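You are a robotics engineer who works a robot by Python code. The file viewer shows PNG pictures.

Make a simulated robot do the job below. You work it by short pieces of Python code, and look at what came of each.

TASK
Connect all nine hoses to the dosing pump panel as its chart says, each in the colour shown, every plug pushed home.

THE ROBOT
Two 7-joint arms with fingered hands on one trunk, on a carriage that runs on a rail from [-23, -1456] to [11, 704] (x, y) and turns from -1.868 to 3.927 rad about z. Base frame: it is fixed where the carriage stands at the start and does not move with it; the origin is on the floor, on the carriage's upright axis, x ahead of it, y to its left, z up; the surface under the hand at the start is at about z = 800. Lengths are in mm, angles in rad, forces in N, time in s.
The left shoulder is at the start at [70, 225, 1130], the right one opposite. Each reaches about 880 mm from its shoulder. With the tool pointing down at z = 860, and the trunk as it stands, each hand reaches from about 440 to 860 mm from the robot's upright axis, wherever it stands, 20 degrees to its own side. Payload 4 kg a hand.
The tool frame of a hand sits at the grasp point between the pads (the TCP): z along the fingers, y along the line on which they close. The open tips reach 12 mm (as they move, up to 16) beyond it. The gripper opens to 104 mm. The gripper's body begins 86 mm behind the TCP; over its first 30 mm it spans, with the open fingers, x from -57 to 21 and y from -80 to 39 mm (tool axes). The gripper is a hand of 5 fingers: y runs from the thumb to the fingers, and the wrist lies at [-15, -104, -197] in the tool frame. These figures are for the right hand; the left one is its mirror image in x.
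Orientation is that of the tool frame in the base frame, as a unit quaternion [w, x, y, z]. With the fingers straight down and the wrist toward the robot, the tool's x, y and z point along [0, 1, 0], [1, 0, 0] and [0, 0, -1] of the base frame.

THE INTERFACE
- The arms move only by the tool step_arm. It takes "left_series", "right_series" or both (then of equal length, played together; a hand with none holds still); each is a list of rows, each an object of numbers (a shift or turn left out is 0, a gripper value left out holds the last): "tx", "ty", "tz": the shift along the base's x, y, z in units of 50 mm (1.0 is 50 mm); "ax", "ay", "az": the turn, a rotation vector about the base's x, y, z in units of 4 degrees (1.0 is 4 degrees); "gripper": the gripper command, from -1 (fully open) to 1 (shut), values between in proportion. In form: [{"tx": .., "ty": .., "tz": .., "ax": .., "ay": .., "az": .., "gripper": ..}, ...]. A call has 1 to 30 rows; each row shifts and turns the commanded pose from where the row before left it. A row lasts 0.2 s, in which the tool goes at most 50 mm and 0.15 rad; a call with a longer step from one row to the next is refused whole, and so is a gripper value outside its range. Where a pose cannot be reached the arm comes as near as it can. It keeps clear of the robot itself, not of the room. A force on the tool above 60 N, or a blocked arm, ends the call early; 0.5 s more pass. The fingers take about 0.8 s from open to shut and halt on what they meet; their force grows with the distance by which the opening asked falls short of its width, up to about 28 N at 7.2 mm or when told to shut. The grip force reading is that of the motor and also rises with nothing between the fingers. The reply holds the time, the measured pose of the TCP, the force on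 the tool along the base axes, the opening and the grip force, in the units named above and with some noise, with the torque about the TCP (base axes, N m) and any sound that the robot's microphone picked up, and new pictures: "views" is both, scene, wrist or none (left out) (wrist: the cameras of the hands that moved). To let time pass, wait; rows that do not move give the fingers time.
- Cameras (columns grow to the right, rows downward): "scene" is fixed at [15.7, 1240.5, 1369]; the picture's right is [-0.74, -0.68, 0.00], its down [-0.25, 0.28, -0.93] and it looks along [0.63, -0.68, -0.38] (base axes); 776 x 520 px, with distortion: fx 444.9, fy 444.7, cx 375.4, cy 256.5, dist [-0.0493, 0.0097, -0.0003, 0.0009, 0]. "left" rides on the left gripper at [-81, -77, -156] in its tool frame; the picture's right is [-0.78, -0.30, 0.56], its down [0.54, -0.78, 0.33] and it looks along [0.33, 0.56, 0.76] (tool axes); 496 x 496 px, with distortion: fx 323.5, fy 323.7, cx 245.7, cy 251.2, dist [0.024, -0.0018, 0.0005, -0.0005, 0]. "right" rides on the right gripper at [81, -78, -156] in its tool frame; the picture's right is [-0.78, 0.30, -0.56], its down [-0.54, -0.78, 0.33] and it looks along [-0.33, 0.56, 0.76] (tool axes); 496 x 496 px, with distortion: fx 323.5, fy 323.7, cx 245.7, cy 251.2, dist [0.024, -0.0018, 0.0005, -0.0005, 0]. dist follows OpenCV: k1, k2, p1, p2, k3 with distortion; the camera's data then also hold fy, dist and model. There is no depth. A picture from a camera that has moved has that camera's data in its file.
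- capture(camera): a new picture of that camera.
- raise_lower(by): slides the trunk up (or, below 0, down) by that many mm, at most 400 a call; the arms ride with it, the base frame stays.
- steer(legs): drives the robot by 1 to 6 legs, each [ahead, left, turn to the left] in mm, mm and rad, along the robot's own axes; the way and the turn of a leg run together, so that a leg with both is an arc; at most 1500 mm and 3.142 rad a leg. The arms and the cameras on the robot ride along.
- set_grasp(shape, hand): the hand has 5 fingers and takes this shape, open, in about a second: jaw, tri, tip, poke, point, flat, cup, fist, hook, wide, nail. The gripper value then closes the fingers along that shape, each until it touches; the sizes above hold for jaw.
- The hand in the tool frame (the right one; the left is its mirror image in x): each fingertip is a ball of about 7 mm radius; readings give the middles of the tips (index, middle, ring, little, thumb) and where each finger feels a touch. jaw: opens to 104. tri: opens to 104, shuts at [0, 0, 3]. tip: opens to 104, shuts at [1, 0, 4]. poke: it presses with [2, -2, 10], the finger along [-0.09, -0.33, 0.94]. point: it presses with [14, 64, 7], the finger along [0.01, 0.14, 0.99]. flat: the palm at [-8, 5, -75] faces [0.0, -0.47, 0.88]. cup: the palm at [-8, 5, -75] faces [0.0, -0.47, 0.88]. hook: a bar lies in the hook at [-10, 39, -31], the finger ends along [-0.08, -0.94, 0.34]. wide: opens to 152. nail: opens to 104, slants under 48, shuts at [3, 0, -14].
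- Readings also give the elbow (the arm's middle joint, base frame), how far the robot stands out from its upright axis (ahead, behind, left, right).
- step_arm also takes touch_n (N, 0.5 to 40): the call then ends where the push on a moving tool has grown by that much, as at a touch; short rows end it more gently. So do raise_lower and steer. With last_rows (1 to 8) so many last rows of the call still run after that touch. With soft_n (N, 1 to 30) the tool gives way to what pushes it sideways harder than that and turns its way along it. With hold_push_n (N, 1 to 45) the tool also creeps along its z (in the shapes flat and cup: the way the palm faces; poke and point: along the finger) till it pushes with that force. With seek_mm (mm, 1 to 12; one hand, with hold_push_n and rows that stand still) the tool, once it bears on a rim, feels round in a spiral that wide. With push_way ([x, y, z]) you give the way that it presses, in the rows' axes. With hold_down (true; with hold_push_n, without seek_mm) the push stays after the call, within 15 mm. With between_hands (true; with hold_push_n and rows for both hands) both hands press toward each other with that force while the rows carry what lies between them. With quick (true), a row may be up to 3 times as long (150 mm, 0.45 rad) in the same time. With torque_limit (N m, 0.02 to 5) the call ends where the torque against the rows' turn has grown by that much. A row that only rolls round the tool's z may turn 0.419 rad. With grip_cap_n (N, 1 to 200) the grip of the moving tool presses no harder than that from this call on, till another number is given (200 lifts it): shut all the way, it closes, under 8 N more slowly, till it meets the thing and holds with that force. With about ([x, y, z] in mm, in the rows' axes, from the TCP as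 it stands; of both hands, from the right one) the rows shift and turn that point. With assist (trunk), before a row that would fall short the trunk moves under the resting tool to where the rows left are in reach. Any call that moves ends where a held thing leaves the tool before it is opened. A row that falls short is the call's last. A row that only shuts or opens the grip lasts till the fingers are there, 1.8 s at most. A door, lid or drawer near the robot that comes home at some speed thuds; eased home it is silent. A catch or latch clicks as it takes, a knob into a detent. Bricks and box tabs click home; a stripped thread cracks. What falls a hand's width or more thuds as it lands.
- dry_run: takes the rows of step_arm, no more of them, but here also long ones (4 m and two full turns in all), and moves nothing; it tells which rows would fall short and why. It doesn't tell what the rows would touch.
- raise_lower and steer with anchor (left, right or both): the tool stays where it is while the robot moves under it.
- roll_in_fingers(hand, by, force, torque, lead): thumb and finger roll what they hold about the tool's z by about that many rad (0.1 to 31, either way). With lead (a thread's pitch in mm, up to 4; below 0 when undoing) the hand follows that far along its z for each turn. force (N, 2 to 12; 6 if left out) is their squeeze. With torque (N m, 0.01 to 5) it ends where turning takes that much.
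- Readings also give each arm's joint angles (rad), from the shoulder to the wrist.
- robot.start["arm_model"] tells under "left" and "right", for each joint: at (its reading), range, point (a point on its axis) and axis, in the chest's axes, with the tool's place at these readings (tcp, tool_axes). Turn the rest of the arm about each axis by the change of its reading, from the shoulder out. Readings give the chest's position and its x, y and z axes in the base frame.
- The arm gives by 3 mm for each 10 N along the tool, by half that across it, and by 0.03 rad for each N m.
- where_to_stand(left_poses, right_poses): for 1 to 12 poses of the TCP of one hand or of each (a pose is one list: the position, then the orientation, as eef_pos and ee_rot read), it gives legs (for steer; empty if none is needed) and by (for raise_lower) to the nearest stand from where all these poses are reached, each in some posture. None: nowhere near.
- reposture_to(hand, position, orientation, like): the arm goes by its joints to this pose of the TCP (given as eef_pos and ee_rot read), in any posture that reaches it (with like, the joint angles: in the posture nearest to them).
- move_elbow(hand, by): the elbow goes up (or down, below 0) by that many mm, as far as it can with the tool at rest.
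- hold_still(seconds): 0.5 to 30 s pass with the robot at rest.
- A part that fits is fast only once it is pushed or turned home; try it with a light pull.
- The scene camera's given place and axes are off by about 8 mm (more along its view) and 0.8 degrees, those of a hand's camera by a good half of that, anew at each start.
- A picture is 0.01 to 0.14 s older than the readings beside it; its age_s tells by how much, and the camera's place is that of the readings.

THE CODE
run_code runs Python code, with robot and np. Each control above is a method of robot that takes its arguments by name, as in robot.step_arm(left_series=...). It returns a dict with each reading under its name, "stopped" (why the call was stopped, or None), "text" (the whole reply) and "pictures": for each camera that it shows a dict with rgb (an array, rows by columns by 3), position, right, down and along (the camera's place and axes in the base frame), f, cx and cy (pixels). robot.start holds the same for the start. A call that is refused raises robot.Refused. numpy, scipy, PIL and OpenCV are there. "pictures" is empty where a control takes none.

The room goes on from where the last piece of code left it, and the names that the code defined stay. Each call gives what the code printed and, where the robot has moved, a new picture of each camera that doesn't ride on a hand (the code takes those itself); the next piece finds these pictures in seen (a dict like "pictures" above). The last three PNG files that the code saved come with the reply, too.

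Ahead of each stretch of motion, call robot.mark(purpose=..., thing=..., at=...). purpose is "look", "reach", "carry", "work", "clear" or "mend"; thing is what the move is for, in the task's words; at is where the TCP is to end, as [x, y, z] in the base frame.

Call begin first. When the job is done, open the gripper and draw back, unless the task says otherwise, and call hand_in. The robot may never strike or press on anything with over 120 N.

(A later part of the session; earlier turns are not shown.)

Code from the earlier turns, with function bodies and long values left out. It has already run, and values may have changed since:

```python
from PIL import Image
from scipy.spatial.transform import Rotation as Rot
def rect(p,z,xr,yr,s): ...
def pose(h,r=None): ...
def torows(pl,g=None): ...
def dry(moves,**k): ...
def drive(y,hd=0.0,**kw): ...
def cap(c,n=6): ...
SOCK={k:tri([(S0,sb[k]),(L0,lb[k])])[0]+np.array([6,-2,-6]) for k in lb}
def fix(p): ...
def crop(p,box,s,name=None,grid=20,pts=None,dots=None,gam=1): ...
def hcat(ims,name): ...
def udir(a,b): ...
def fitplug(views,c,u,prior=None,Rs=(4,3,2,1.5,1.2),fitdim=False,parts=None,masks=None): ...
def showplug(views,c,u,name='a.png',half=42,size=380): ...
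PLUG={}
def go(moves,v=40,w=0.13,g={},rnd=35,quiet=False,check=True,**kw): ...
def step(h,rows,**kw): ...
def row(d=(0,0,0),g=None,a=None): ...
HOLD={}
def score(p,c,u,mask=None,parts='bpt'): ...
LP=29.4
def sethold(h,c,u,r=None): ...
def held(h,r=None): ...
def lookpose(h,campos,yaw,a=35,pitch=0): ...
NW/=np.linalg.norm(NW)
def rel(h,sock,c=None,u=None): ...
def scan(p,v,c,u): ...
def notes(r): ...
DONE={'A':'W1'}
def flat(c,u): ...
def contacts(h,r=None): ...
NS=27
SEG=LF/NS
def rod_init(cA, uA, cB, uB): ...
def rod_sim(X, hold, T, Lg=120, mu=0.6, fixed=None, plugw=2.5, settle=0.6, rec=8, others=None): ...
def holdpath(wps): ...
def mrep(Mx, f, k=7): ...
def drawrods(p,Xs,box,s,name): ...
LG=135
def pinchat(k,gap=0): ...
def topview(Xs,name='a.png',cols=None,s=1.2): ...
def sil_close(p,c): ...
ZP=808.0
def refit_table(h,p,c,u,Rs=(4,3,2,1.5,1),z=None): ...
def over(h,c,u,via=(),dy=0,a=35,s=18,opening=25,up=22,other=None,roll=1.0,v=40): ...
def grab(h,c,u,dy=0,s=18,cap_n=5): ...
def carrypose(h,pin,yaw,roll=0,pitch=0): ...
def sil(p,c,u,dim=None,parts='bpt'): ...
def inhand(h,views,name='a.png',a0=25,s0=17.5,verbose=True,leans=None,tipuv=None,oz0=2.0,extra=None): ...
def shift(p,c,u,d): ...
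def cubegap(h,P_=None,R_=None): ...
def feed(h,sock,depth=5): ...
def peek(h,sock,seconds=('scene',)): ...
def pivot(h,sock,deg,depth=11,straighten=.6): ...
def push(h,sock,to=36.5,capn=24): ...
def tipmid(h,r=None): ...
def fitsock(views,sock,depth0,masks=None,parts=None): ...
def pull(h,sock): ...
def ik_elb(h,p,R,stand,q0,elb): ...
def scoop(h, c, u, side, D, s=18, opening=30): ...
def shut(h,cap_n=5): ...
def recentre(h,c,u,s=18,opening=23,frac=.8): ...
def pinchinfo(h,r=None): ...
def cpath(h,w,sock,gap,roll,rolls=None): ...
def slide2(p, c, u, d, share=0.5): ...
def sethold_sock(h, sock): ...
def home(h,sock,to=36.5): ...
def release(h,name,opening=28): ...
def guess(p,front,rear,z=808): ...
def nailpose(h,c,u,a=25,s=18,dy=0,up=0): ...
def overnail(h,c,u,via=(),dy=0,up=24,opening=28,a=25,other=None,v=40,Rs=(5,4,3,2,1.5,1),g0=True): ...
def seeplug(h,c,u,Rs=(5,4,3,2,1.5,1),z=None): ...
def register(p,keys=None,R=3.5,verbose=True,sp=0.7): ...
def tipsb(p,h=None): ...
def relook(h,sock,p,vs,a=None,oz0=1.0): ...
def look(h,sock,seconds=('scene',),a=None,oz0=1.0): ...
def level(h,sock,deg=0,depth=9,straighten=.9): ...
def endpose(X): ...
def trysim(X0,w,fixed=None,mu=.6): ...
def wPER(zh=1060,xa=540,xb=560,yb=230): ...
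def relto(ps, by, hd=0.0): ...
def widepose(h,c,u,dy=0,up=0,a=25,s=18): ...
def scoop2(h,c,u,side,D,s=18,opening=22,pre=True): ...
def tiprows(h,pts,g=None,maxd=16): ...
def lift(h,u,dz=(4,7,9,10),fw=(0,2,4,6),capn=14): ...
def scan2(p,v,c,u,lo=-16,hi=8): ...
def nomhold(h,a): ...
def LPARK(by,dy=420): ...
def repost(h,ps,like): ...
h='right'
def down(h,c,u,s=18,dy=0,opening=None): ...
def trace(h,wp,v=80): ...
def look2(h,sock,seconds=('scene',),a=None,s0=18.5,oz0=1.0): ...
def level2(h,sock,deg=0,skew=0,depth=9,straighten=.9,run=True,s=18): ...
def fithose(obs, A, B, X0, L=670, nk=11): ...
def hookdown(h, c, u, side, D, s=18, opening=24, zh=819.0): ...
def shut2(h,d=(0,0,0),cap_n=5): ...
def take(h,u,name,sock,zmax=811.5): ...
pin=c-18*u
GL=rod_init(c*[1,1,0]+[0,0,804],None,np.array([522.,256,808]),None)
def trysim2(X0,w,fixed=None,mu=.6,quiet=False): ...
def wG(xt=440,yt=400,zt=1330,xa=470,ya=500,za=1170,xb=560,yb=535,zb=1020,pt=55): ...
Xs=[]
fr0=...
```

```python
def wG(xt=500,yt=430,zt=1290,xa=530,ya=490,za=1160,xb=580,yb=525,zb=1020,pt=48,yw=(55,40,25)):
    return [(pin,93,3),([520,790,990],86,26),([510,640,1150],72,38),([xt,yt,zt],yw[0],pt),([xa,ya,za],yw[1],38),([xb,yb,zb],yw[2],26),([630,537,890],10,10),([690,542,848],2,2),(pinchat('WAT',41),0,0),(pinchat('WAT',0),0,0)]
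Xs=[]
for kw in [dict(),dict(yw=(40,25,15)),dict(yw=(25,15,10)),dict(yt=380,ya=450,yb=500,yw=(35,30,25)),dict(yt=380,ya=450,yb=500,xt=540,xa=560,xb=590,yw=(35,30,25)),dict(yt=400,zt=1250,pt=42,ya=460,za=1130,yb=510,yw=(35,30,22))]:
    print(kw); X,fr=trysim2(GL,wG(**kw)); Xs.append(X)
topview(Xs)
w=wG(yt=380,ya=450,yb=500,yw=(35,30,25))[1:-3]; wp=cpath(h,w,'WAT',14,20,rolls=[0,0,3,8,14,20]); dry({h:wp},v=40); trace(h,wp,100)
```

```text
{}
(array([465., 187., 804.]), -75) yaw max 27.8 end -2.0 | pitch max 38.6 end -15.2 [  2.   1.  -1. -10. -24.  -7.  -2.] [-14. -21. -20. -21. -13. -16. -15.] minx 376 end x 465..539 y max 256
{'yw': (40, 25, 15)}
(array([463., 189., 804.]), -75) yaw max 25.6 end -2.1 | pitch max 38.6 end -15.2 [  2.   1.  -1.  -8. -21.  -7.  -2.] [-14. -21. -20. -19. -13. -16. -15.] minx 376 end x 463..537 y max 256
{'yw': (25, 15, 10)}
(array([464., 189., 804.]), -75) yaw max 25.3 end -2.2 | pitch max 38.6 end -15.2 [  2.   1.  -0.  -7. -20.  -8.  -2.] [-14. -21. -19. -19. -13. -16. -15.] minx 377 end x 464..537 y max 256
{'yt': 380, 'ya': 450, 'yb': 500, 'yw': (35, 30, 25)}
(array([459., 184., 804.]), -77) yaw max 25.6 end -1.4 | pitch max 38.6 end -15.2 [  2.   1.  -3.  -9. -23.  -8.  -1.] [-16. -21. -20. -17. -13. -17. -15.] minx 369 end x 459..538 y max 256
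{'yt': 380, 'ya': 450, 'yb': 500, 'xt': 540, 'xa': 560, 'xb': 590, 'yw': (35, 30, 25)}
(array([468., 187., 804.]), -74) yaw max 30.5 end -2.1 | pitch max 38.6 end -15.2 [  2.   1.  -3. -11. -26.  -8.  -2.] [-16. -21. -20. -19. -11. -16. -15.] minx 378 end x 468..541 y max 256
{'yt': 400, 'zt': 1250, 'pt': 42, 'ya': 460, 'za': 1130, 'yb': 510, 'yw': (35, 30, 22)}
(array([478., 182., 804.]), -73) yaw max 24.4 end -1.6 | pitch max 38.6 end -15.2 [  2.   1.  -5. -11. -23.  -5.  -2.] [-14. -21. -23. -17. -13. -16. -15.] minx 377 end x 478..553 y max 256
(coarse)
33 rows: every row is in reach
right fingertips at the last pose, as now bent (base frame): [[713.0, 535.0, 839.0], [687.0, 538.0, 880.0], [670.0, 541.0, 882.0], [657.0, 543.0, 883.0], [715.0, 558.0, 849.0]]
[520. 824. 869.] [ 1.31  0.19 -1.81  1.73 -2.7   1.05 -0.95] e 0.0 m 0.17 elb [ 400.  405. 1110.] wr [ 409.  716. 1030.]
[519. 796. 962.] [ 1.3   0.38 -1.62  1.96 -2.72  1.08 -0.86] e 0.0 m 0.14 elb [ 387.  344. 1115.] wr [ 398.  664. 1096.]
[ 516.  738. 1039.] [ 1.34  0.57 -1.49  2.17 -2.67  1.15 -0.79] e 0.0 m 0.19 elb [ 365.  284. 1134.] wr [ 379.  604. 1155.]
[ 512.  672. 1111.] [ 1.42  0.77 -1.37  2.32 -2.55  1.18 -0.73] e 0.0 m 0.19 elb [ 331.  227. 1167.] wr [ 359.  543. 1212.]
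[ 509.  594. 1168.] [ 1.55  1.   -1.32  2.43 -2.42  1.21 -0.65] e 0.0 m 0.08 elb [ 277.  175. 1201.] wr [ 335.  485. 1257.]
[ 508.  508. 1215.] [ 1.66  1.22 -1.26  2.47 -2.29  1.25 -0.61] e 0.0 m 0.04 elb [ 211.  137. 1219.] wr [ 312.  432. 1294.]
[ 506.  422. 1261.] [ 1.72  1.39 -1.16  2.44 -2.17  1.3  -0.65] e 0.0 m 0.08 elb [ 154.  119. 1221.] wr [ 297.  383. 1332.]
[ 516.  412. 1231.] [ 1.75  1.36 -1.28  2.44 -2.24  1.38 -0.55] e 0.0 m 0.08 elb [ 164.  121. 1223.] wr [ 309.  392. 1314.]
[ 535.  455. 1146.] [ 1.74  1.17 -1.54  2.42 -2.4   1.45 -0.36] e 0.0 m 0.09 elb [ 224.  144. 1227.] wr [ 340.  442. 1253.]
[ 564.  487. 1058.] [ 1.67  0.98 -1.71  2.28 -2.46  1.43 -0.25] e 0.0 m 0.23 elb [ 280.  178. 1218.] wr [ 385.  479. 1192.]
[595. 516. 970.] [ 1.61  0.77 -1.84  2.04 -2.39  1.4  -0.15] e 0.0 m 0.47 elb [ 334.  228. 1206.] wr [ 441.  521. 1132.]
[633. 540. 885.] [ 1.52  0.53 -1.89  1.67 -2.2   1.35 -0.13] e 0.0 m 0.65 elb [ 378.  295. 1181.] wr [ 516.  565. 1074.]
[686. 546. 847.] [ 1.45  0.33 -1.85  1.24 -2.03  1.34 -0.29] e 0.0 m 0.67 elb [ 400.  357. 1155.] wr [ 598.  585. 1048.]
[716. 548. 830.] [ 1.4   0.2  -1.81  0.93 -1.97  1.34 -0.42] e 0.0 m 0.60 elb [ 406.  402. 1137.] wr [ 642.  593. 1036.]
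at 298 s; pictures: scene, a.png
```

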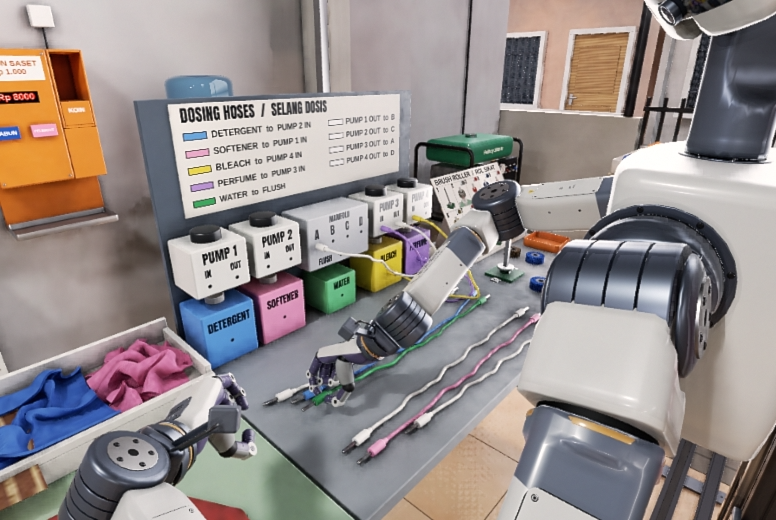

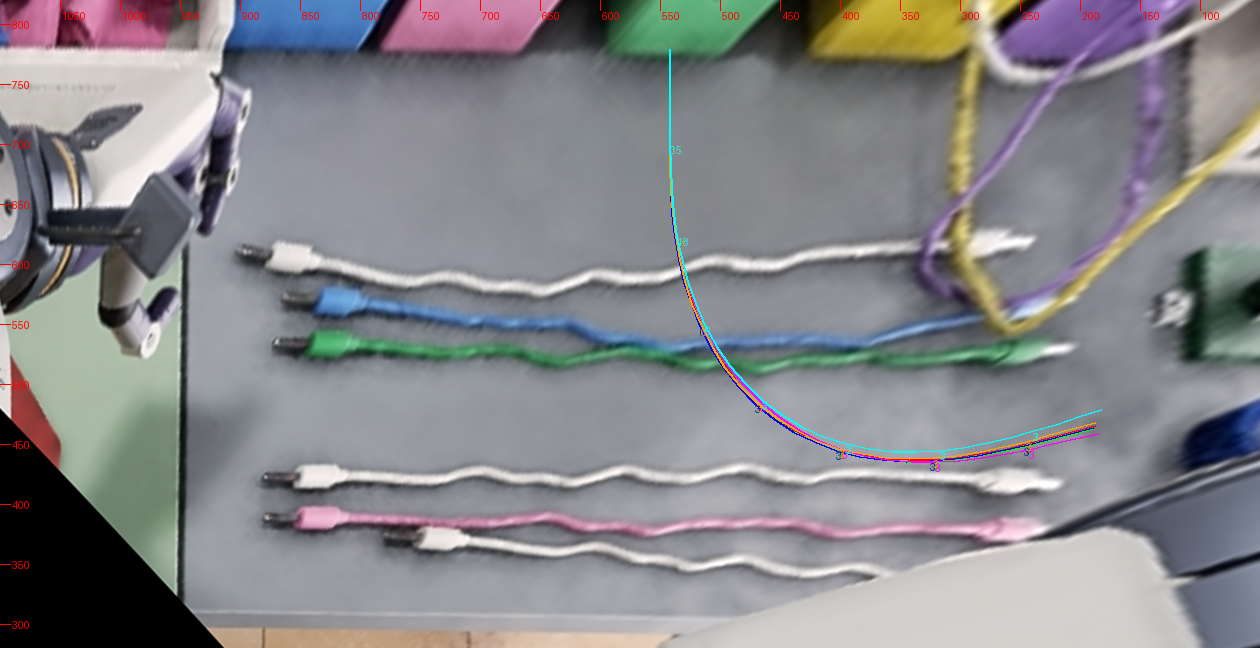

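```python
Xs=[]
for kw in [dict(xt=470,yt=470,zt=1240,pt=42,xa=500,ya=540,za=1130,xb=560,yb=570,zb=1010,yw=(30,15,5)),
           dict(xt=470,yt=500,zt=1200,pt=40,xa=500,ya=560,za=1100,xb=560,yb=580,zb=990,yw=(35,20,8)),
           dict(xt=470,yt=470,zt=1240,pt=42,xa=480,ya=520,za=1100,xb=540,yb=545,zb=970,yw=(30,20,10)),
           dict(xt=470,yt=540,zt=1130,pt=35,xa=480,ya=540,za=1050,xb=540,yb=545,zb=950,yw=(35,25,12)),
           dict(xt=480,yt=600,zt=1050,pt=30,xa=490,ya=570,za=990,xb=550,yb=550,zb=920,yw=(35,22,12))]:
    w=wG(**kw)
    if kw['zt']<1150: w[2]=([505,700,min(1070,kw['zt']-10)],62,30)
    print(kw); X,fr=trysim2(GL,w); Xs.append(X)
topview(Xs)
```

```text
{'xt': 470, 'yt': 470, 'zt': 1240, 'pt': 42, 'xa': 500, 'ya': 540, 'za': 1130, 'xb': 560, 'yb': 570, 'zb': 1010, 'yw': (30, 15, 5)}
(array([471., 188., 804.]), -74) yaw max 20.1 end -2.2 | pitch max 38.6 end -15.2 [  2.   1.  -1.  -5. -15.  -5.  -2.] [-13. -21. -22. -19. -15. -16. -15.] minx 378 end x 471..545 y max 256
{'xt': 470, 'yt': 500, 'zt': 1200, 'pt': 40, 'xa': 500, 'ya': 560, 'za': 1100, 'xb': 560, 'yb': 580, 'zb': 990, 'yw': (35, 20, 8)}
(array([487., 185., 804.]), -70) yaw max 19.3 end -2.1 | pitch max 38.6 end -15.1 [  2.   1.  -2.  -8. -18.  -3.  -2.] [-13. -21. -23. -17. -14. -15. -15.] minx 383 end x 487..558 y max 256
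{'xt': 470, 'yt': 470, 'zt': 1240, 'pt': 42, 'xa': 480, 'ya': 520, 'za': 1100, 'xb': 540, 'yb': 545, 'zb': 970, 'yw': (30, 20, 10)}
(array([476., 174., 804.]), -75) yaw max 21.5 end -0.5 | pitch max 38.6 end -15.2 [  2.   1.  -1.  -8. -22.  -3.  -0.] [-13. -21. -22. -18. -10. -16. -15.] minx 363 end x 476..555 y max 256
{'xt': 470, 'yt': 540, 'zt': 1130, 'pt': 35, 'xa': 480, 'ya': 540, 'za': 1050, 'xb': 540, 'yb': 545, 'zb': 950, 'yw': (35, 25, 12)}
(array([536., 172., 804.]), -62) yaw max 32.4 end -0.9 | pitch max 38.6 end -15.1 [  3.   2.  -4. -17. -30.   0.  -1.] [-13. -22. -24.  -6.  -6. -15. -15.] minx 398 end x 521..595 y max 256
{'xt': 480, 'yt': 600, 'zt': 1050, 'pt': 30, 'xa': 490, 'ya': 570, 'za': 990, 'xb': 550, 'yb': 550, 'zb': 920, 'yw': (35, 22, 12)}
(array([539., 158., 804.]), -63) yaw max 34.3 end 1.1 | pitch max 38.6 end -15.1 [  2.   0.  -7. -26. -24.   3.   1.] [-14. -23. -23.  12. -11. -14. -15.] minx 413 end x 520..591 y max 256
at 298 s; pictures: a.png
```

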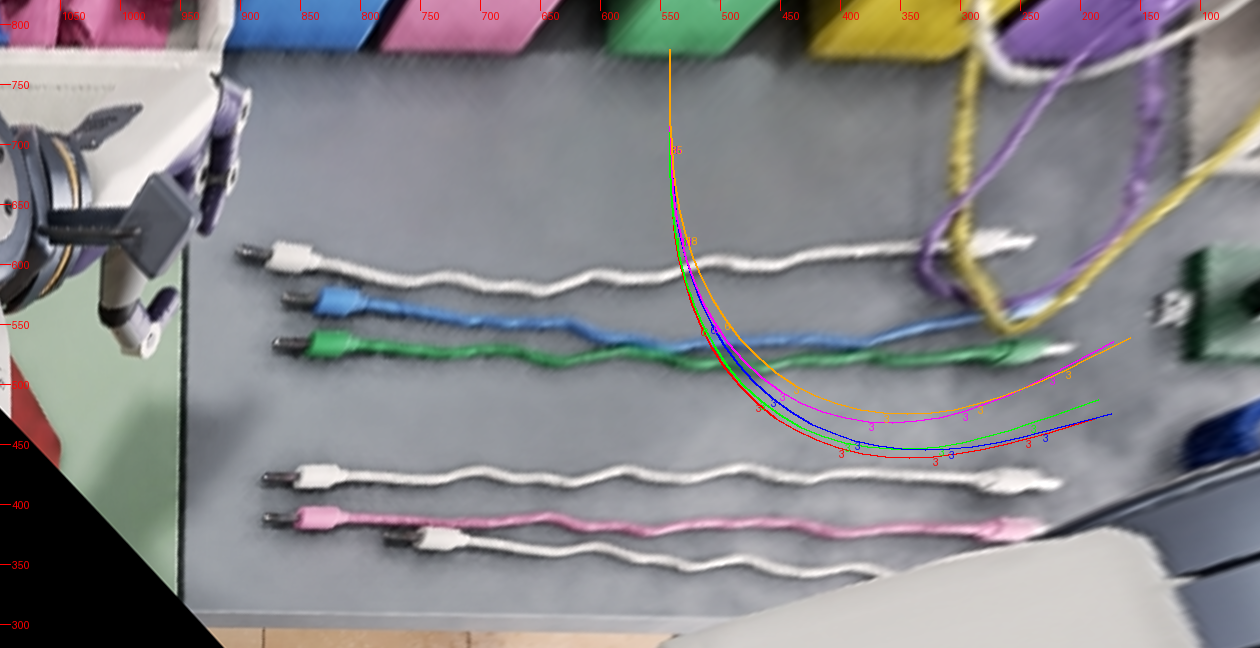

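```python
w=wG(xt=480,yt=500,zt=1200,pt=40,xa=505,ya=555,za=1100,xb=560,yb=575,zb=990,yw=(35,20,8))[1:-3]; w[-1]=([625,545,885],4,9)
wp=cpath(h,w,'WAT',14,20,rolls=[0,0,2,6,12,19])
go({h:wp},v=36,g={h:0},grip_cap_n=14); pinchinfo(h)
p,vs,c,u,ds=look2(h,'WAT',('scene','left'),s0=20)
```

```text
Traceback (most recent call last):
  File "code142", line 3, in <module>
    go({h:wp},v=36,g={h:0},grip_cap_n=14); pinchinfo(h)
    ~~^^^^^^^^^^^^^^^^^^^^^^^^^^^^^^^^^^^
  File "code18", line 7, in go
    if 'every row is in reach' not in t: raise RuntimeError(t[:600])
                                         ^^^^^^^^^^^^^^^^^^^^^^^^^^^
RuntimeError: right hand would fall short: row 14, 15, 16 (row 14: joint 4 at its end (1 is at the shoulder); short by 17.0 mm and 0.07 rad; another posture of the arm reaches the last pose; with assist the robot looks for a place from which the rows are in reach)
right fingertips at the last pose, as now bent (base frame): [[713.0, 535.0, 839.0], [687.0, 538.0, 880.0], [670.0, 540.0, 882.0], [657.0, 543.0, 883.0], [715.0, 558.0, 850.0]]
at 298 s; pictures: scene
```

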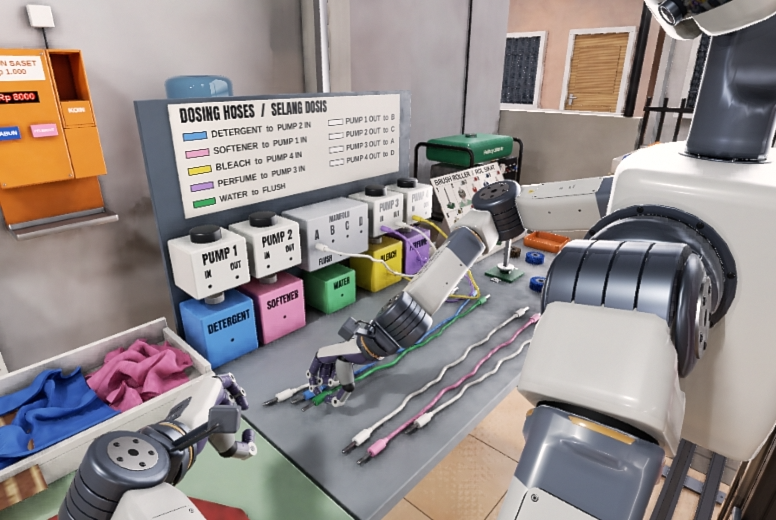

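```python
for kw in [dict(xt=510,yt=510,zt=1215,pt=38,xa=525,ya=570,za=1105,xb=565,yb=585,zb=990,yw=(22,12,5)),dict(xt=515,yt=540,zt=1210,pt=38,xa=525,ya=585,za=1105,xb=565,yb=590,zb=990,yw=(22,12,5))]:
    w=wG(**kw); w[2]=([520,660,1130],62,34); w[6]=([625,548,885],2,9); trysim2(GL,w)
    wp=cpath(h,w[1:-3],'WAT',14,20,rolls=[0,0,2,6,12,19]); dry({h:wp},v=36)
```

```text
(array([486., 189., 804.]), -70) yaw max 20.9 end -2.6 | pitch max 38.6 end -15.2 [  3.   2.   0.  -6. -20.  -3.  -3.] [-13. -22. -24. -19. -12. -15. -15.] minx 389 end x 486..552 y max 256
30 rows: every row is in reach
right fingertips at the last pose, as now bent (base frame): [[713.0, 535.0, 839.0], [687.0, 538.0, 880.0], [670.0, 540.0, 882.0], [657.0, 543.0, 883.0], [715.0, 558.0, 849.0]]
(array([486., 188., 804.]), -70) yaw max 22.9 end -2.6 | pitch max 38.6 end -15.1 [  3.   2.   2.  -5. -23.  -4.  -3.] [-13. -22. -24. -20. -11. -16. -15.] minx 389 end x 486..551 y max 256
30 rows: every row is in reach
right fingertips at the last pose, as now bent (base frame): [[713.0, 535.0, 839.0], [687.0, 538.0, 880.0], [670.0, 541.0, 882.0], [657.0, 543.0, 883.0], [715.0, 558.0, 849.0]]
at 298 s; pictures: scene
```

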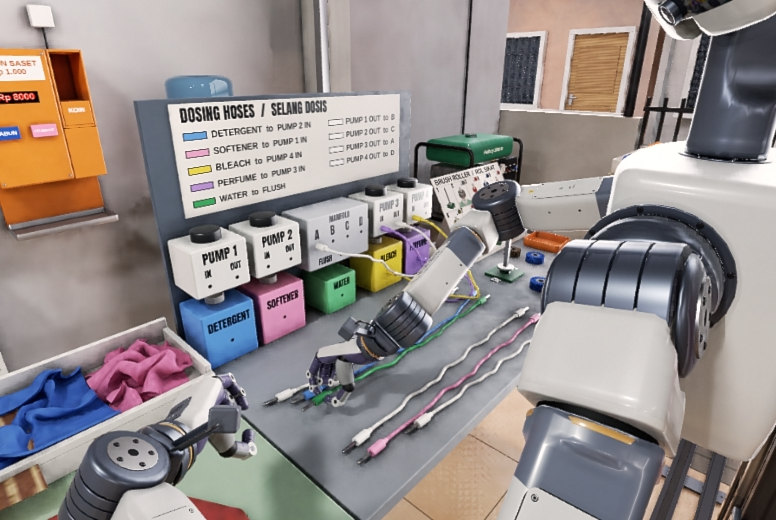

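```python
w=wG(xt=510,yt=510,zt=1215,pt=38,xa=525,ya=570,za=1105,xb=565,yb=585,zb=990,yw=(22,12,5)); w[2]=([520,660,1130],62,34); w[6]=([625,548,885],2,9)
wp=cpath(h,w[1:-3],'WAT',14,20,rolls=[0,0,2,6,12,19])
go({h:wp},v=36,g={h:0},grip_cap_n=14); pinchinfo(h)
p,vs,c,u,ds=look2(h,'WAT',('scene','left'),s0=20)
```

```text
right [717.6 551.5 830.1] F [ 0.3 -0.2 -0.1] w 8.8 gf 6.2 q [ 1.47  0.18 -1.98  0.95 -1.83  1.27 -0.38] elb [ 415.  408. 1160.]
  | right_touch: [[2.8, 6.9, -14.5], -, -, -, [2.6, -8.1, -15.6]]
  | right joints allow a turn about the tool's z of: [0.698, -1.396]
  err [1.79 3.69 0.49] 0.28
  pinch: out [-0.2 -0.6] tips [  3.3  11.5 -14.1] [  2.8 -14.1 -14.9] w 8.8 gf 6.2
  reg right {'WAT': [0.0, 0.0]} [ 0.36 -0.86  0.11  0.01 -0.01 -0.09]
[('scene', 9, None), ('left', 8, array([ 0.34,  0.72,  0.71, -1.45, -0.57, -0.73]))]
  alts [(68.0, 16.2, 2.1), (67.2, 16.8, 1.9), (66.9, 16.0, 4.3), (65.8, 17.4, 1.7), (65.6, 17.5, 1.7), (65.6, 17.5, 1.6)]
tip [766.27 543.69 845.92] pitch 4.4 yaw -3.0 | lean,skew,grip,oy,oz [16.17 -4.9  21.4   1.52  2.08]
rel [-12.91   1.74   5.82] [-2.13  4.41]
scan scene -1.3 [16 15 14 11  9  7  5  7  9 11 15 18 18 15 11  6  7  7  7  8 11 13 14 15 15]
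scan left -0.3 [ 8 10 13 13 12 11 10  9 11 17 22 25 26 24 19 12  9 10 11 10 10  9  8  7  6]
at 306 s; pictures: scene, a.png
```

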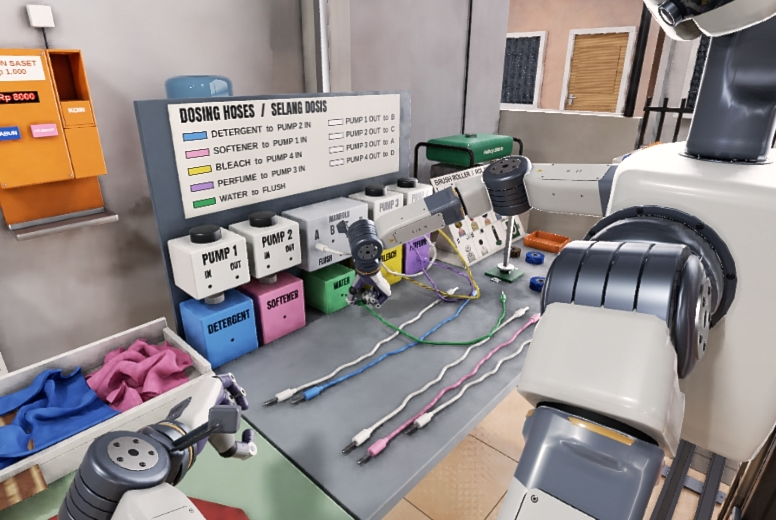

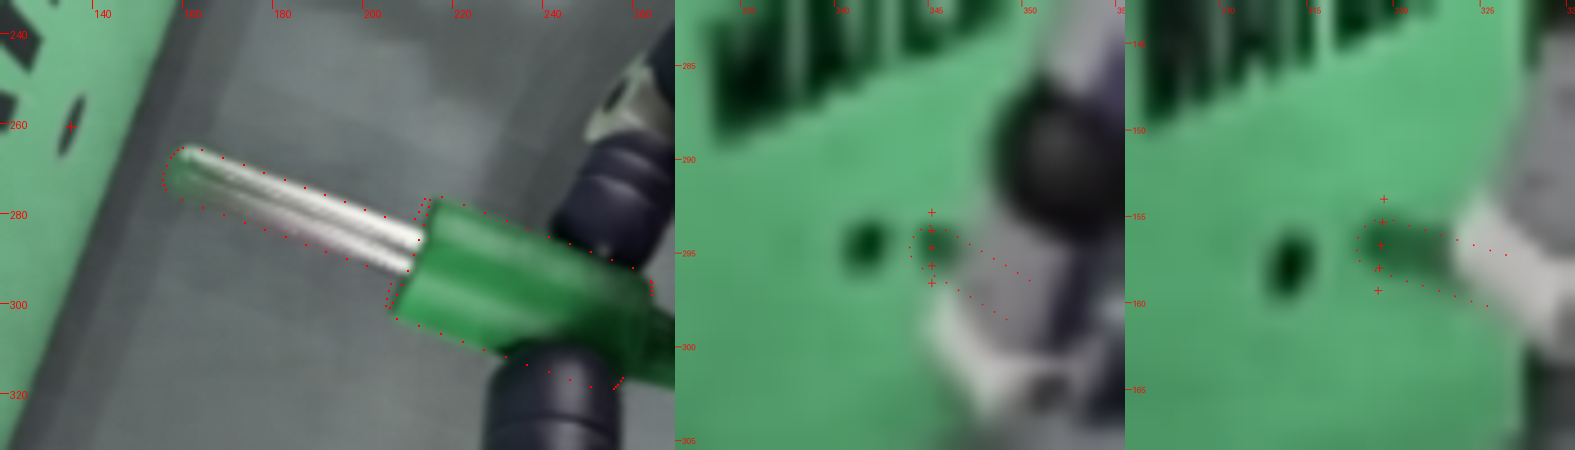

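```python
def feed2(h,sock,depth=4.5,deg=0):
    P_,R_=pose(h); c,u=held(h); tip=c+LP*u; t=HOLD[h][0]; sg=1 if h=='right' else -1; ey=np.array([-NW[1],NW[0],0]); ez=np.array([0,0,1.])
    e,_=rel(h,sock); d=(-4-e[0])*NW; l=-e[1]*ey-e[2]*ez; pl=[]
    for a,b in ((0,0),(.45,.8),(.8,1),(1,1)):
        Ri=R_@Rot.from_rotvec([0,sg*np.radians(deg)*b,0]).as_matrix(); pl.append((tip+d*a+l*b-Ri@t,Ri))
    print('cube at depth',round(cubegap(h,pl[-1][0]+(depth+4)*NW,pl[-1][1])[0],1))
    r=step(h,torows(pl)); e,a=rel(h,sock); print('at the hole',e,a)
    l=(-e[1]*ey-e[2]*ez)*.7; n=int(np.ceil((depth-e[0]-1.5)/2.5))
    r=step(h,[row(1.5*NW+l)]+[row((depth-e[0]-1.5)/n*NW)]*n,touch_n=2); print('fed',*rel(h,sock),r[h+'_ft_force'],notes(r),'cube',cubegap(h)[0].round(1)); return r
c1,u1=slide2(p,c,u,-.7,.3); print(rel(h,'WAT',c1,u1)); sethold(h,c1,u1,p['r'])
robot.mark(purpose="work",thing="green hose",at=pinchat('WAT',0).round().tolist())
feed2(h,'WAT',4.5,1.5); p=peek(h,'WAT',('scene','left'))
```

```text
(array([-13.02,   1.81,   6.51]), array([-2.07,  5.  ]))
cube at depth 4.2
at the hole [-5.32 -1.94  0.67] [-2.96  6.14]
fed [ 4.82 -1.44 -0.09] [-2.85  6.04] [0.3, -0.3, -0.3] [] cube 2.5
at 309 s; pictures: scene, a.png
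```

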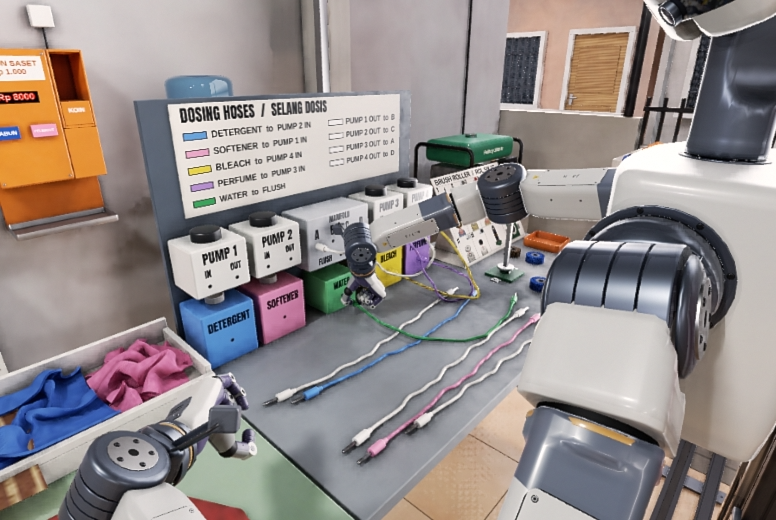

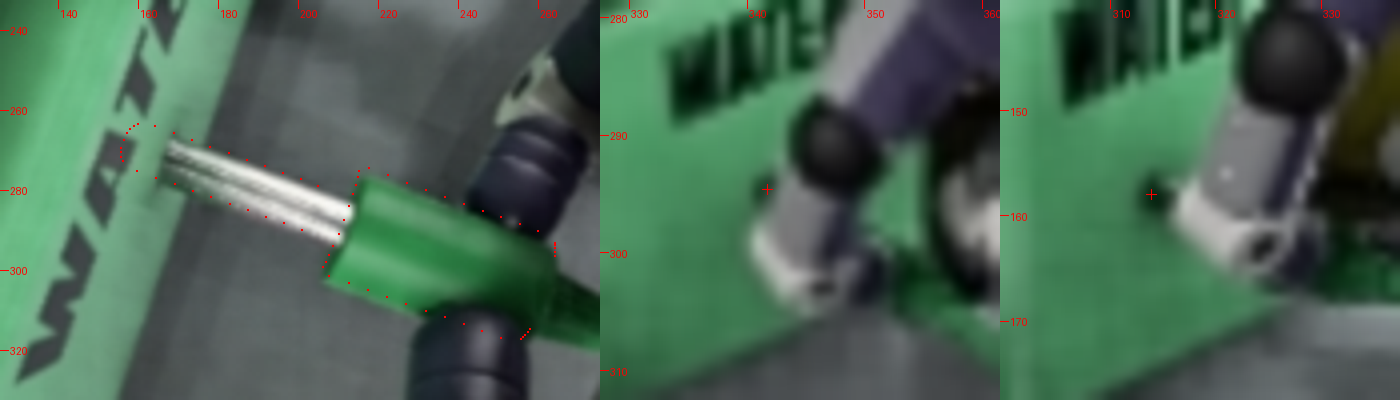

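```python
def autolevel(h,sock,s=20,skew=3,want=5.5,depth=9):
    import io,contextlib,re
    for deg in np.arange(0,16,.5):
        b=io.StringIO()
        with contextlib.redirect_stdout(b): level2(h,sock,deg,skew,depth,run=False,s=s)
        if float(re.search(r'at 35: (-?[\d.]+)',b.getvalue()).group(1))>=want: break
    print('deg',deg); return level2(h,sock,deg,skew,depth,s=s)
autolevel(h,'WAT',s=21); contacts(h); p=peek(h,'WAT',('scene','left'))
crop(fix(cap('left',6)),(270,50,400,180),6,'b.png',10)
```

```text
deg 9.0
cube along [np.float64(2.5), np.float64(10.2), np.float64(17.9), np.float64(24.7), np.float64(31.6)] at 35: 5.6 lat [-0.01 -0.96  4.87]
level [ 8.51  1.8  -0.15] [0.03 0.9 ] [-0.4, 0.3, 0.0] cube 33.0 []
  pinch: out [-2.3 -0.6] tips [  2.7  10.3 -12.9] [  2.8 -14.1 -14.9] w 8.8 gf 6.0
  tips [736.1 535.4 835.7] [736.6 557.8 845.7] touch [[737.2, 538.1, 839.1], None, None, None, [736.5, 552.0, 844.3]] F [-0.4, 0.3, 0.0] w 8.8 gf 6.0 []
at 310 s; pictures: scene, a.png, b.png
```

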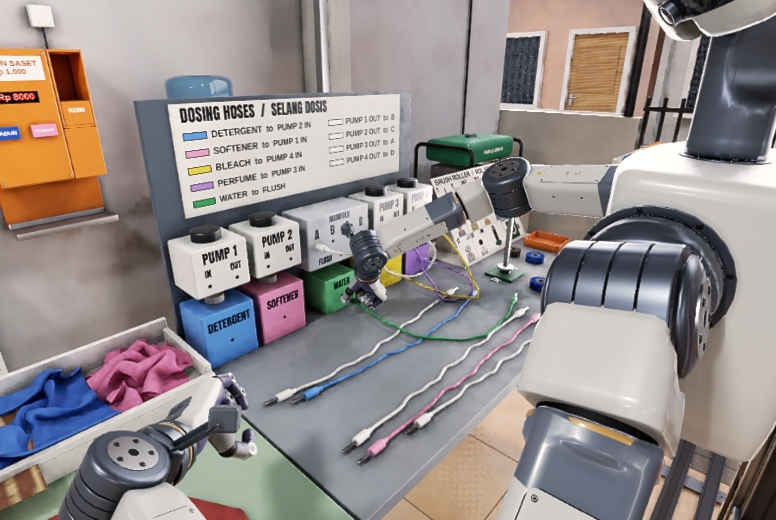

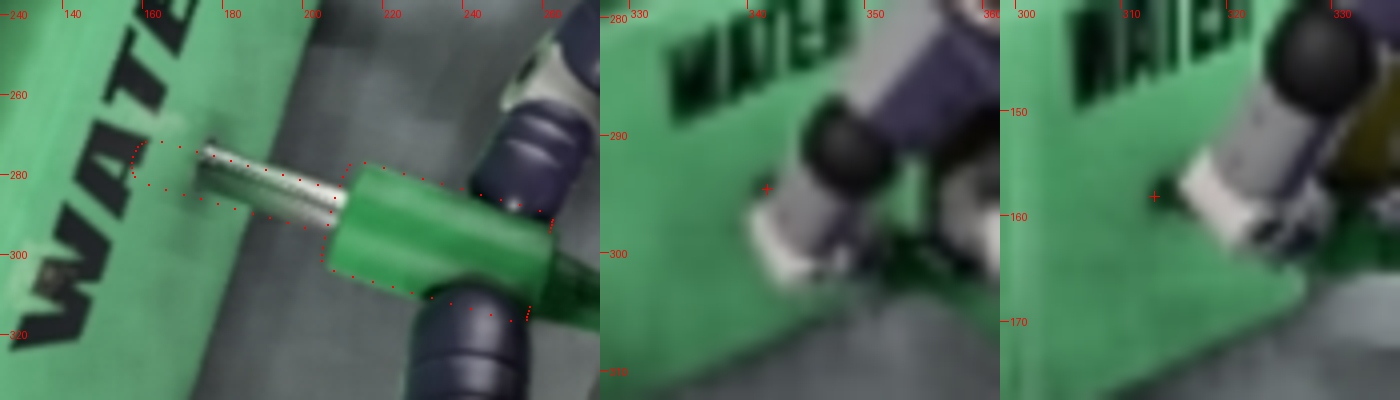

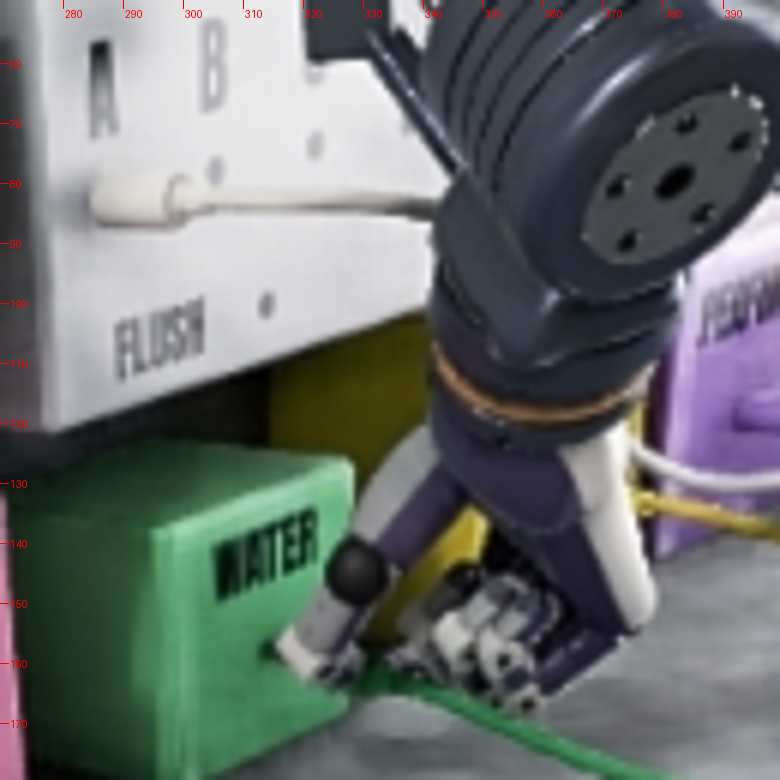

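```python
ok=home(h,'WAT'); print(ok,cubegap(h)); p=peek(h,'WAT',('scene','left'))
S0=register(cap('scene',12),verbose=False); rect(S0,805,(280,820),(50,1000),1.6).save('b.png')
```

```text
pinch: out [0.1 0.3] tips [  2.5  10.1 -13.3] [  1.8 -12.8 -15.8] w 8.5 gf 24.5
half [19.66 -0.85 -0.98] [-7.8, -1.0, -0.6] []
  pinch: out [0.4 1.2] tips [  3.7  10.8 -13.8] [  1.8 -12.8 -15.8] w 8.4 gf 24.3
push [31.35 -1.48 -1.3 ] [-9.26, -0.98, -0.99] ['heard: snap']
pull [30.56 -1.5  -0.08] [3.33, -1.75, -0.88] []
True (np.float64(11.441924221670469), array([ 751.61,  562.72, 1038.25]))
at 314 s; pictures: scene, a.png, b.png
```

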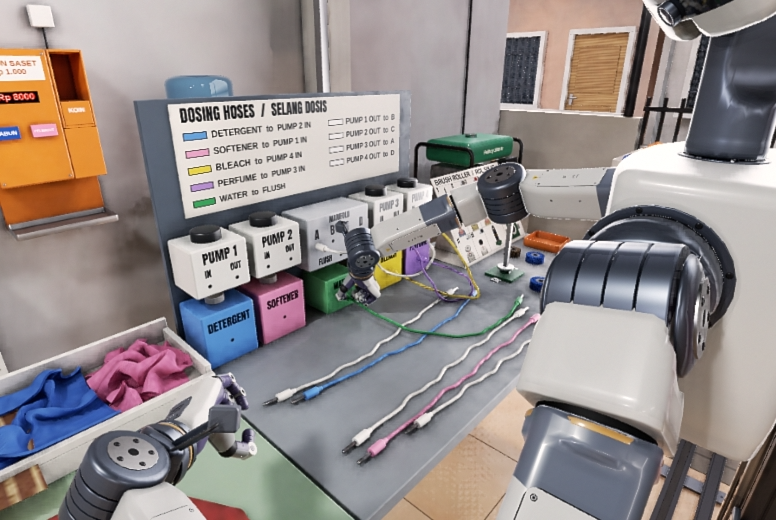

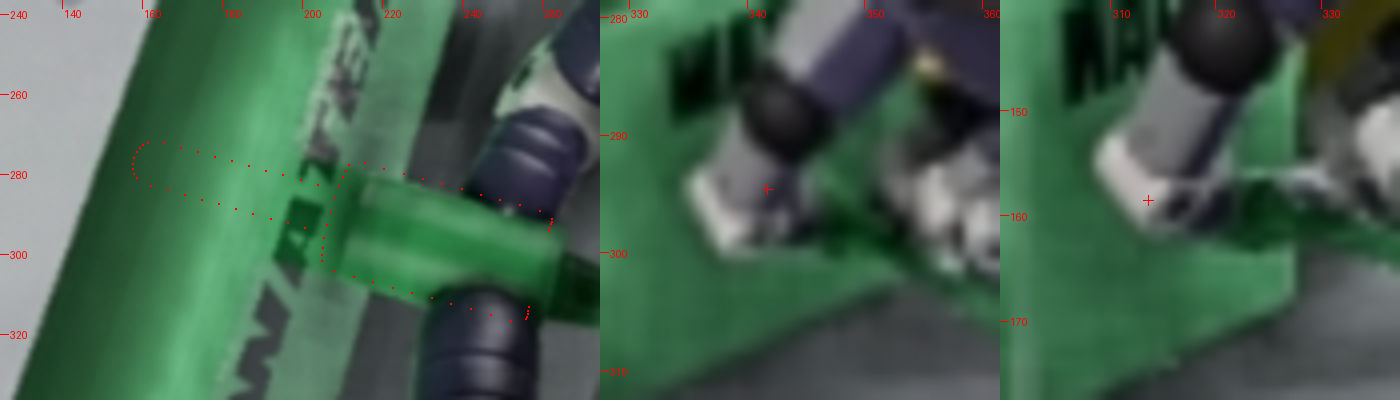

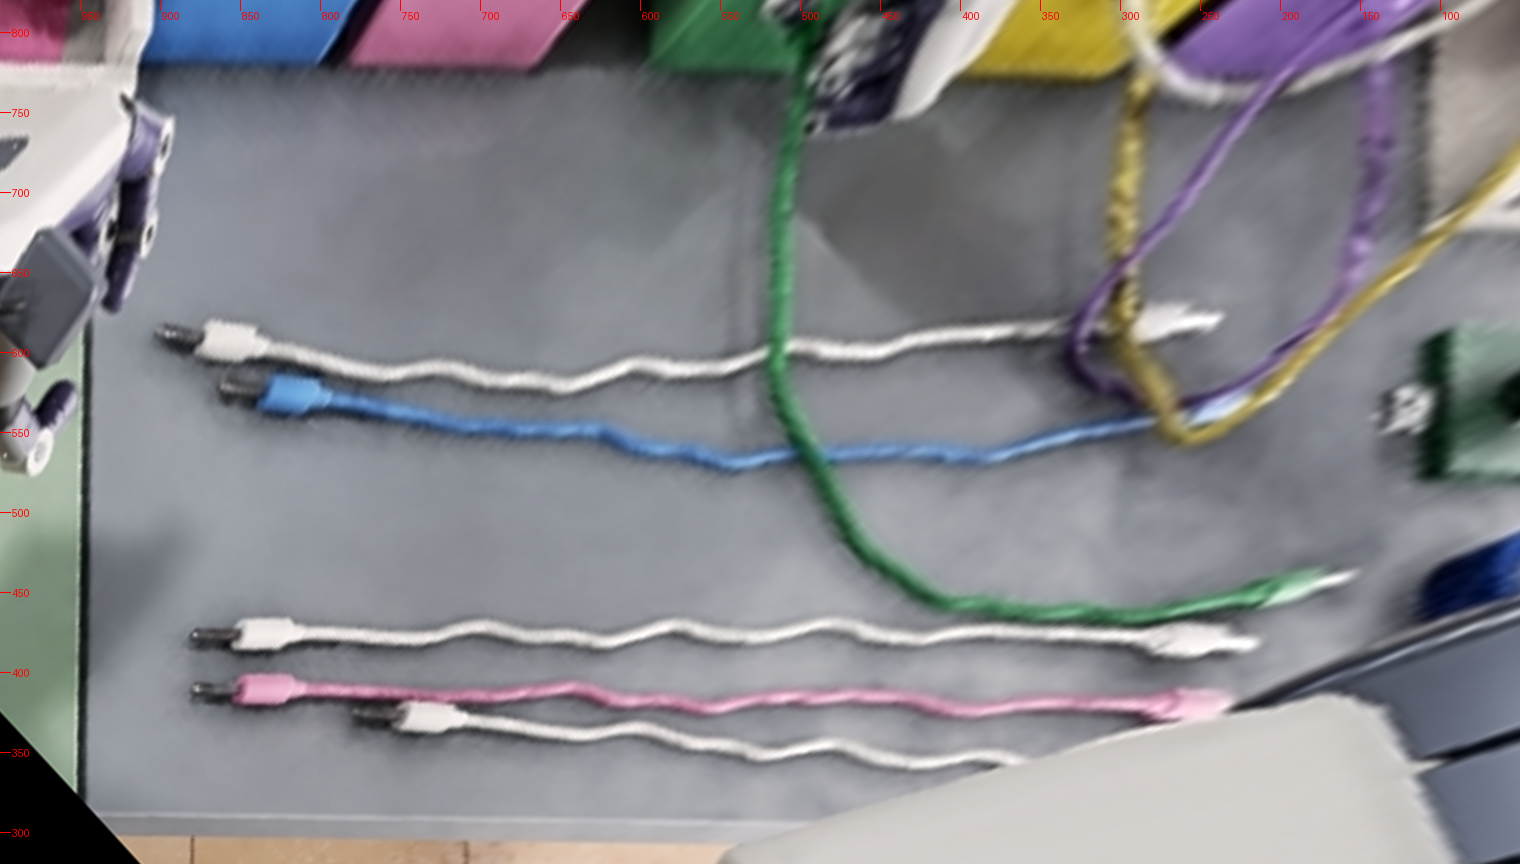

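```python
DONE['WAT']='GRN'; BY=250
P_,R_=pose(h); up=-R_[:,2]; RR=relto(lookpose('right',[390,BY-227,1320],15),BY)
tail=[(P_+120*up+[-130,0,0],None),RR]
dry({h:[(P_+25*up-4*NW,None),(P_+60*up-55*NW,None)]+tail},rnd=20)
wp=release(h,'green hose'); go({h:wp+tail},rnd=20)
robot.mark(purpose="reach",thing="green hose",at=[452,203,820])
drive(BY,0.0)
S0=register(cap('scene',12),verbose=False); pl_=register(cap('left',4)); pr_=register(cap('right',4))
c,u,i=fitplug([pl_,pr_,S0],np.array([457.,183,808]),udir(np.radians(-76),0),prior=lambda c,u:[(c[2]-ZP)/.1,u[2]/.005],Rs=(8,6,4,3,2,1.5)); print(c,u,i); PLUG['GRNr']=(c,u); showplug([pl_,pr_,S0],c,u)
hcat([Image.fromarray(np.clip(p['rgb'],0,255).astype('uint8')).resize((744,744),Image.LANCZOS) for p in (pl_,pr_)],'b.png')
```

```text
22 rows: every row is in reach
right fingertips at the last pose, as now bent (base frame): [[474.0, 489.0, 1157.0], [471.0, 450.0, 1188.0], [474.0, 433.0, 1185.0], [476.0, 421.0, 1182.0], [452.0, 480.0, 1159.0]]
right [ 469.   487.  1144.5] F [-1.4  0.5 -0.1] w 28.0 gf 0.0 q [ 2.3   1.31 -2.06  2.15 -1.19  0.81 -2.43] elb [ 160.  125. 1264.]
  | right joints allow a turn about the tool's z of: [5.934, -0.349]
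  err [ 3.66 -2.08 -1.25] 0.22
[[-6.2178192543446915, -423.0939937287613, -0.001]] [5.7, 243.6, 0.005]
  reg left {'B': [0.0, -0.0], 'C': [-0.1, 0.1], 'D': [0.0, -0.0], 'FL': [-0.0, -0.1], 'P4O': [0.1, -0.0]} [ 0.7   0.24 -0.37  0.08  0.42  0.93]
  reg right {'B': [0.0, -0.0], 'C': [-0.0, -0.0], 'D': [-0.0, 0.0], 'FL': [-0.2, -0.1], 'P4O': [-0.0, 0.0], 'SOF': [0.1, 0.1], 'P1I': [0.1, -0.0], 'P1O': [0.1, 0.0], 'P2I': [-0.1, -0.0], 'P2O': [-0.1, -0.0]} [ 0.8  -1.61 -0.17  0.62 -0.02 -0.18]
[454.74 176.3  808.  ] [ 0.17 -0.99  0.  ] {'rms': [0.26, 0.4, 0.3], 'n': [20, 25, 30], 'dim': array([], dtype=float64)}
at 323 s; pictures: scene, a.png, b.png
```

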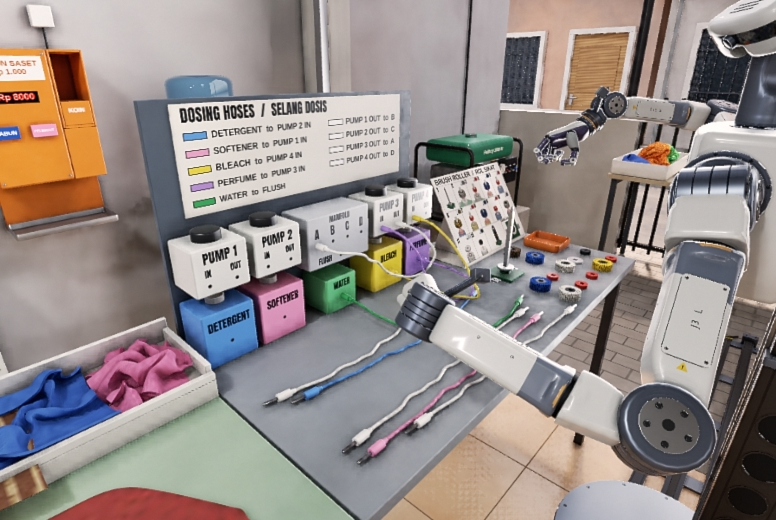

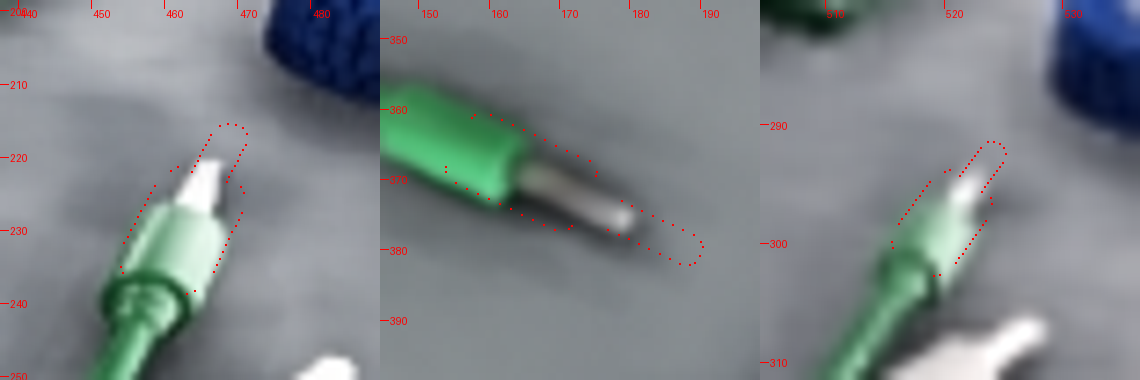

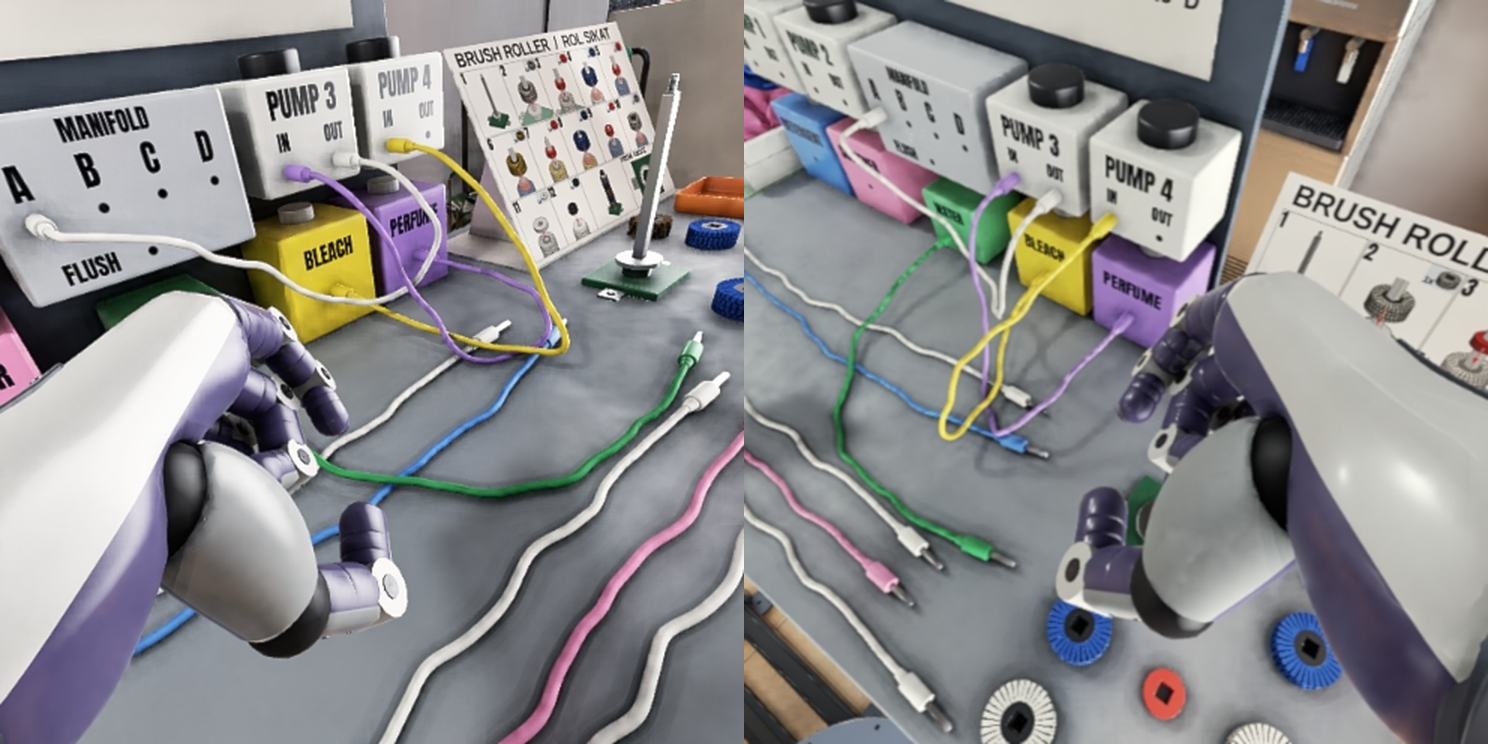

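```python
def findplug(views,c,u,rng_=24):
    best=None
    for d in np.arange(-rng_,rng_+.1,1.5):
        s=sum(score(v,c+d*u,u,None,'bptc') for v in views)
        if best is None or s>best[0]: best=(s,d)
    return fitplug(views,c+best[1]*u,u,prior=lambda c,u:[(c[2]-ZP)/.1,u[2]/.005],Rs=(3,2,1.5,1.2))
c,u,i=findplug([pl_,pr_,S0],*PLUG['GRNr']); print(c,u,i); PLUG['GRNr']=(c,u); showplug([pl_,pr_,S0],c,u,'b.png')
def hosefrom(sock,c,u,side):
    # a plausible rest shape: free end first, fixed end in the socket
    from scipy.interpolate import CubicHermiteSpline as CH
    best=None
    for k in np.arange(200,1500,20):
        Y=CH([0,1],[c*[1,1,0]+[0,0,804],SOCK[sock]],[-k*u,k*NW])(np.linspace(0,1,200)); s=np.r_[0,np.cumsum(np.linalg.norm(np.diff(Y,axis=0),axis=1))]
        e=abs(s[-1]-(NS+4)*SEG)
        if best is None or e<best[0]: best=(e,Y,s)
    _,Y,s=best; X=np.array([np.interp(np.linspace(0,s[-1],NS+5),s,Y[:,j]) for j in range(3)]).T
    return rod_sim(X,lambda t:(c*[1,1,0]+[0,0,804],u),0.1,LG,.6,fixed=(SOCK[sock],NW),settle=1.0)[0]
XG=hosefrom('WAT',c,u,0); p0=c-18*u; y0=np.degrees(np.arctan2(u[1],u[0])); Xs=[XG]
endF=[([705,540,1000],0,6),(pinchat('FL',41),0,0),(pinchat('FL',0),0,0)]
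for w in [[(p0,y0,0),(p0+[0,5,90],-78,18),([490,320,1050],-50,30),([600,470,1080],-15,22)]+endF,
          [(p0,y0,0),(p0+[0,15,90],-78,18),([470,360,1040],-55,32),([570,500,1090],-20,28)]+endF]:
    X,fr=trysim2(XG,w,(SOCK['WAT'],NW)); Xs.append(X)
topview(Xs+fr[4:28:5])
```

```text
[451.76 193.17 807.98] [ 0.18 -0.98 -0.  ] {'rms': [0.31, 0.28, 0.34], 'n': [45, 48, 48], 'dim': array([], dtype=float64)}
(array([779., 542., 840.]), -1) yaw max 11.8 end 0.6 | pitch max 21.1 end 1.8 [-1. -3. -0.  2.  3.  6.  1.] [-11. -17. -21. -19. -11.  -0.   2.] minx 432 end x 779..779 y max 542
(array([779., 542., 840.]), -1) yaw max 11.4 end 0.7 | pitch max 17.9 end 1.8 [ 1.  4.  2.  2.  2. -3.  1.] [-10. -13. -17. -18. -11.  -1.   2.] minx 432 end x 779..779 y max 542
at 323 s; pictures: b.png, a.png
```

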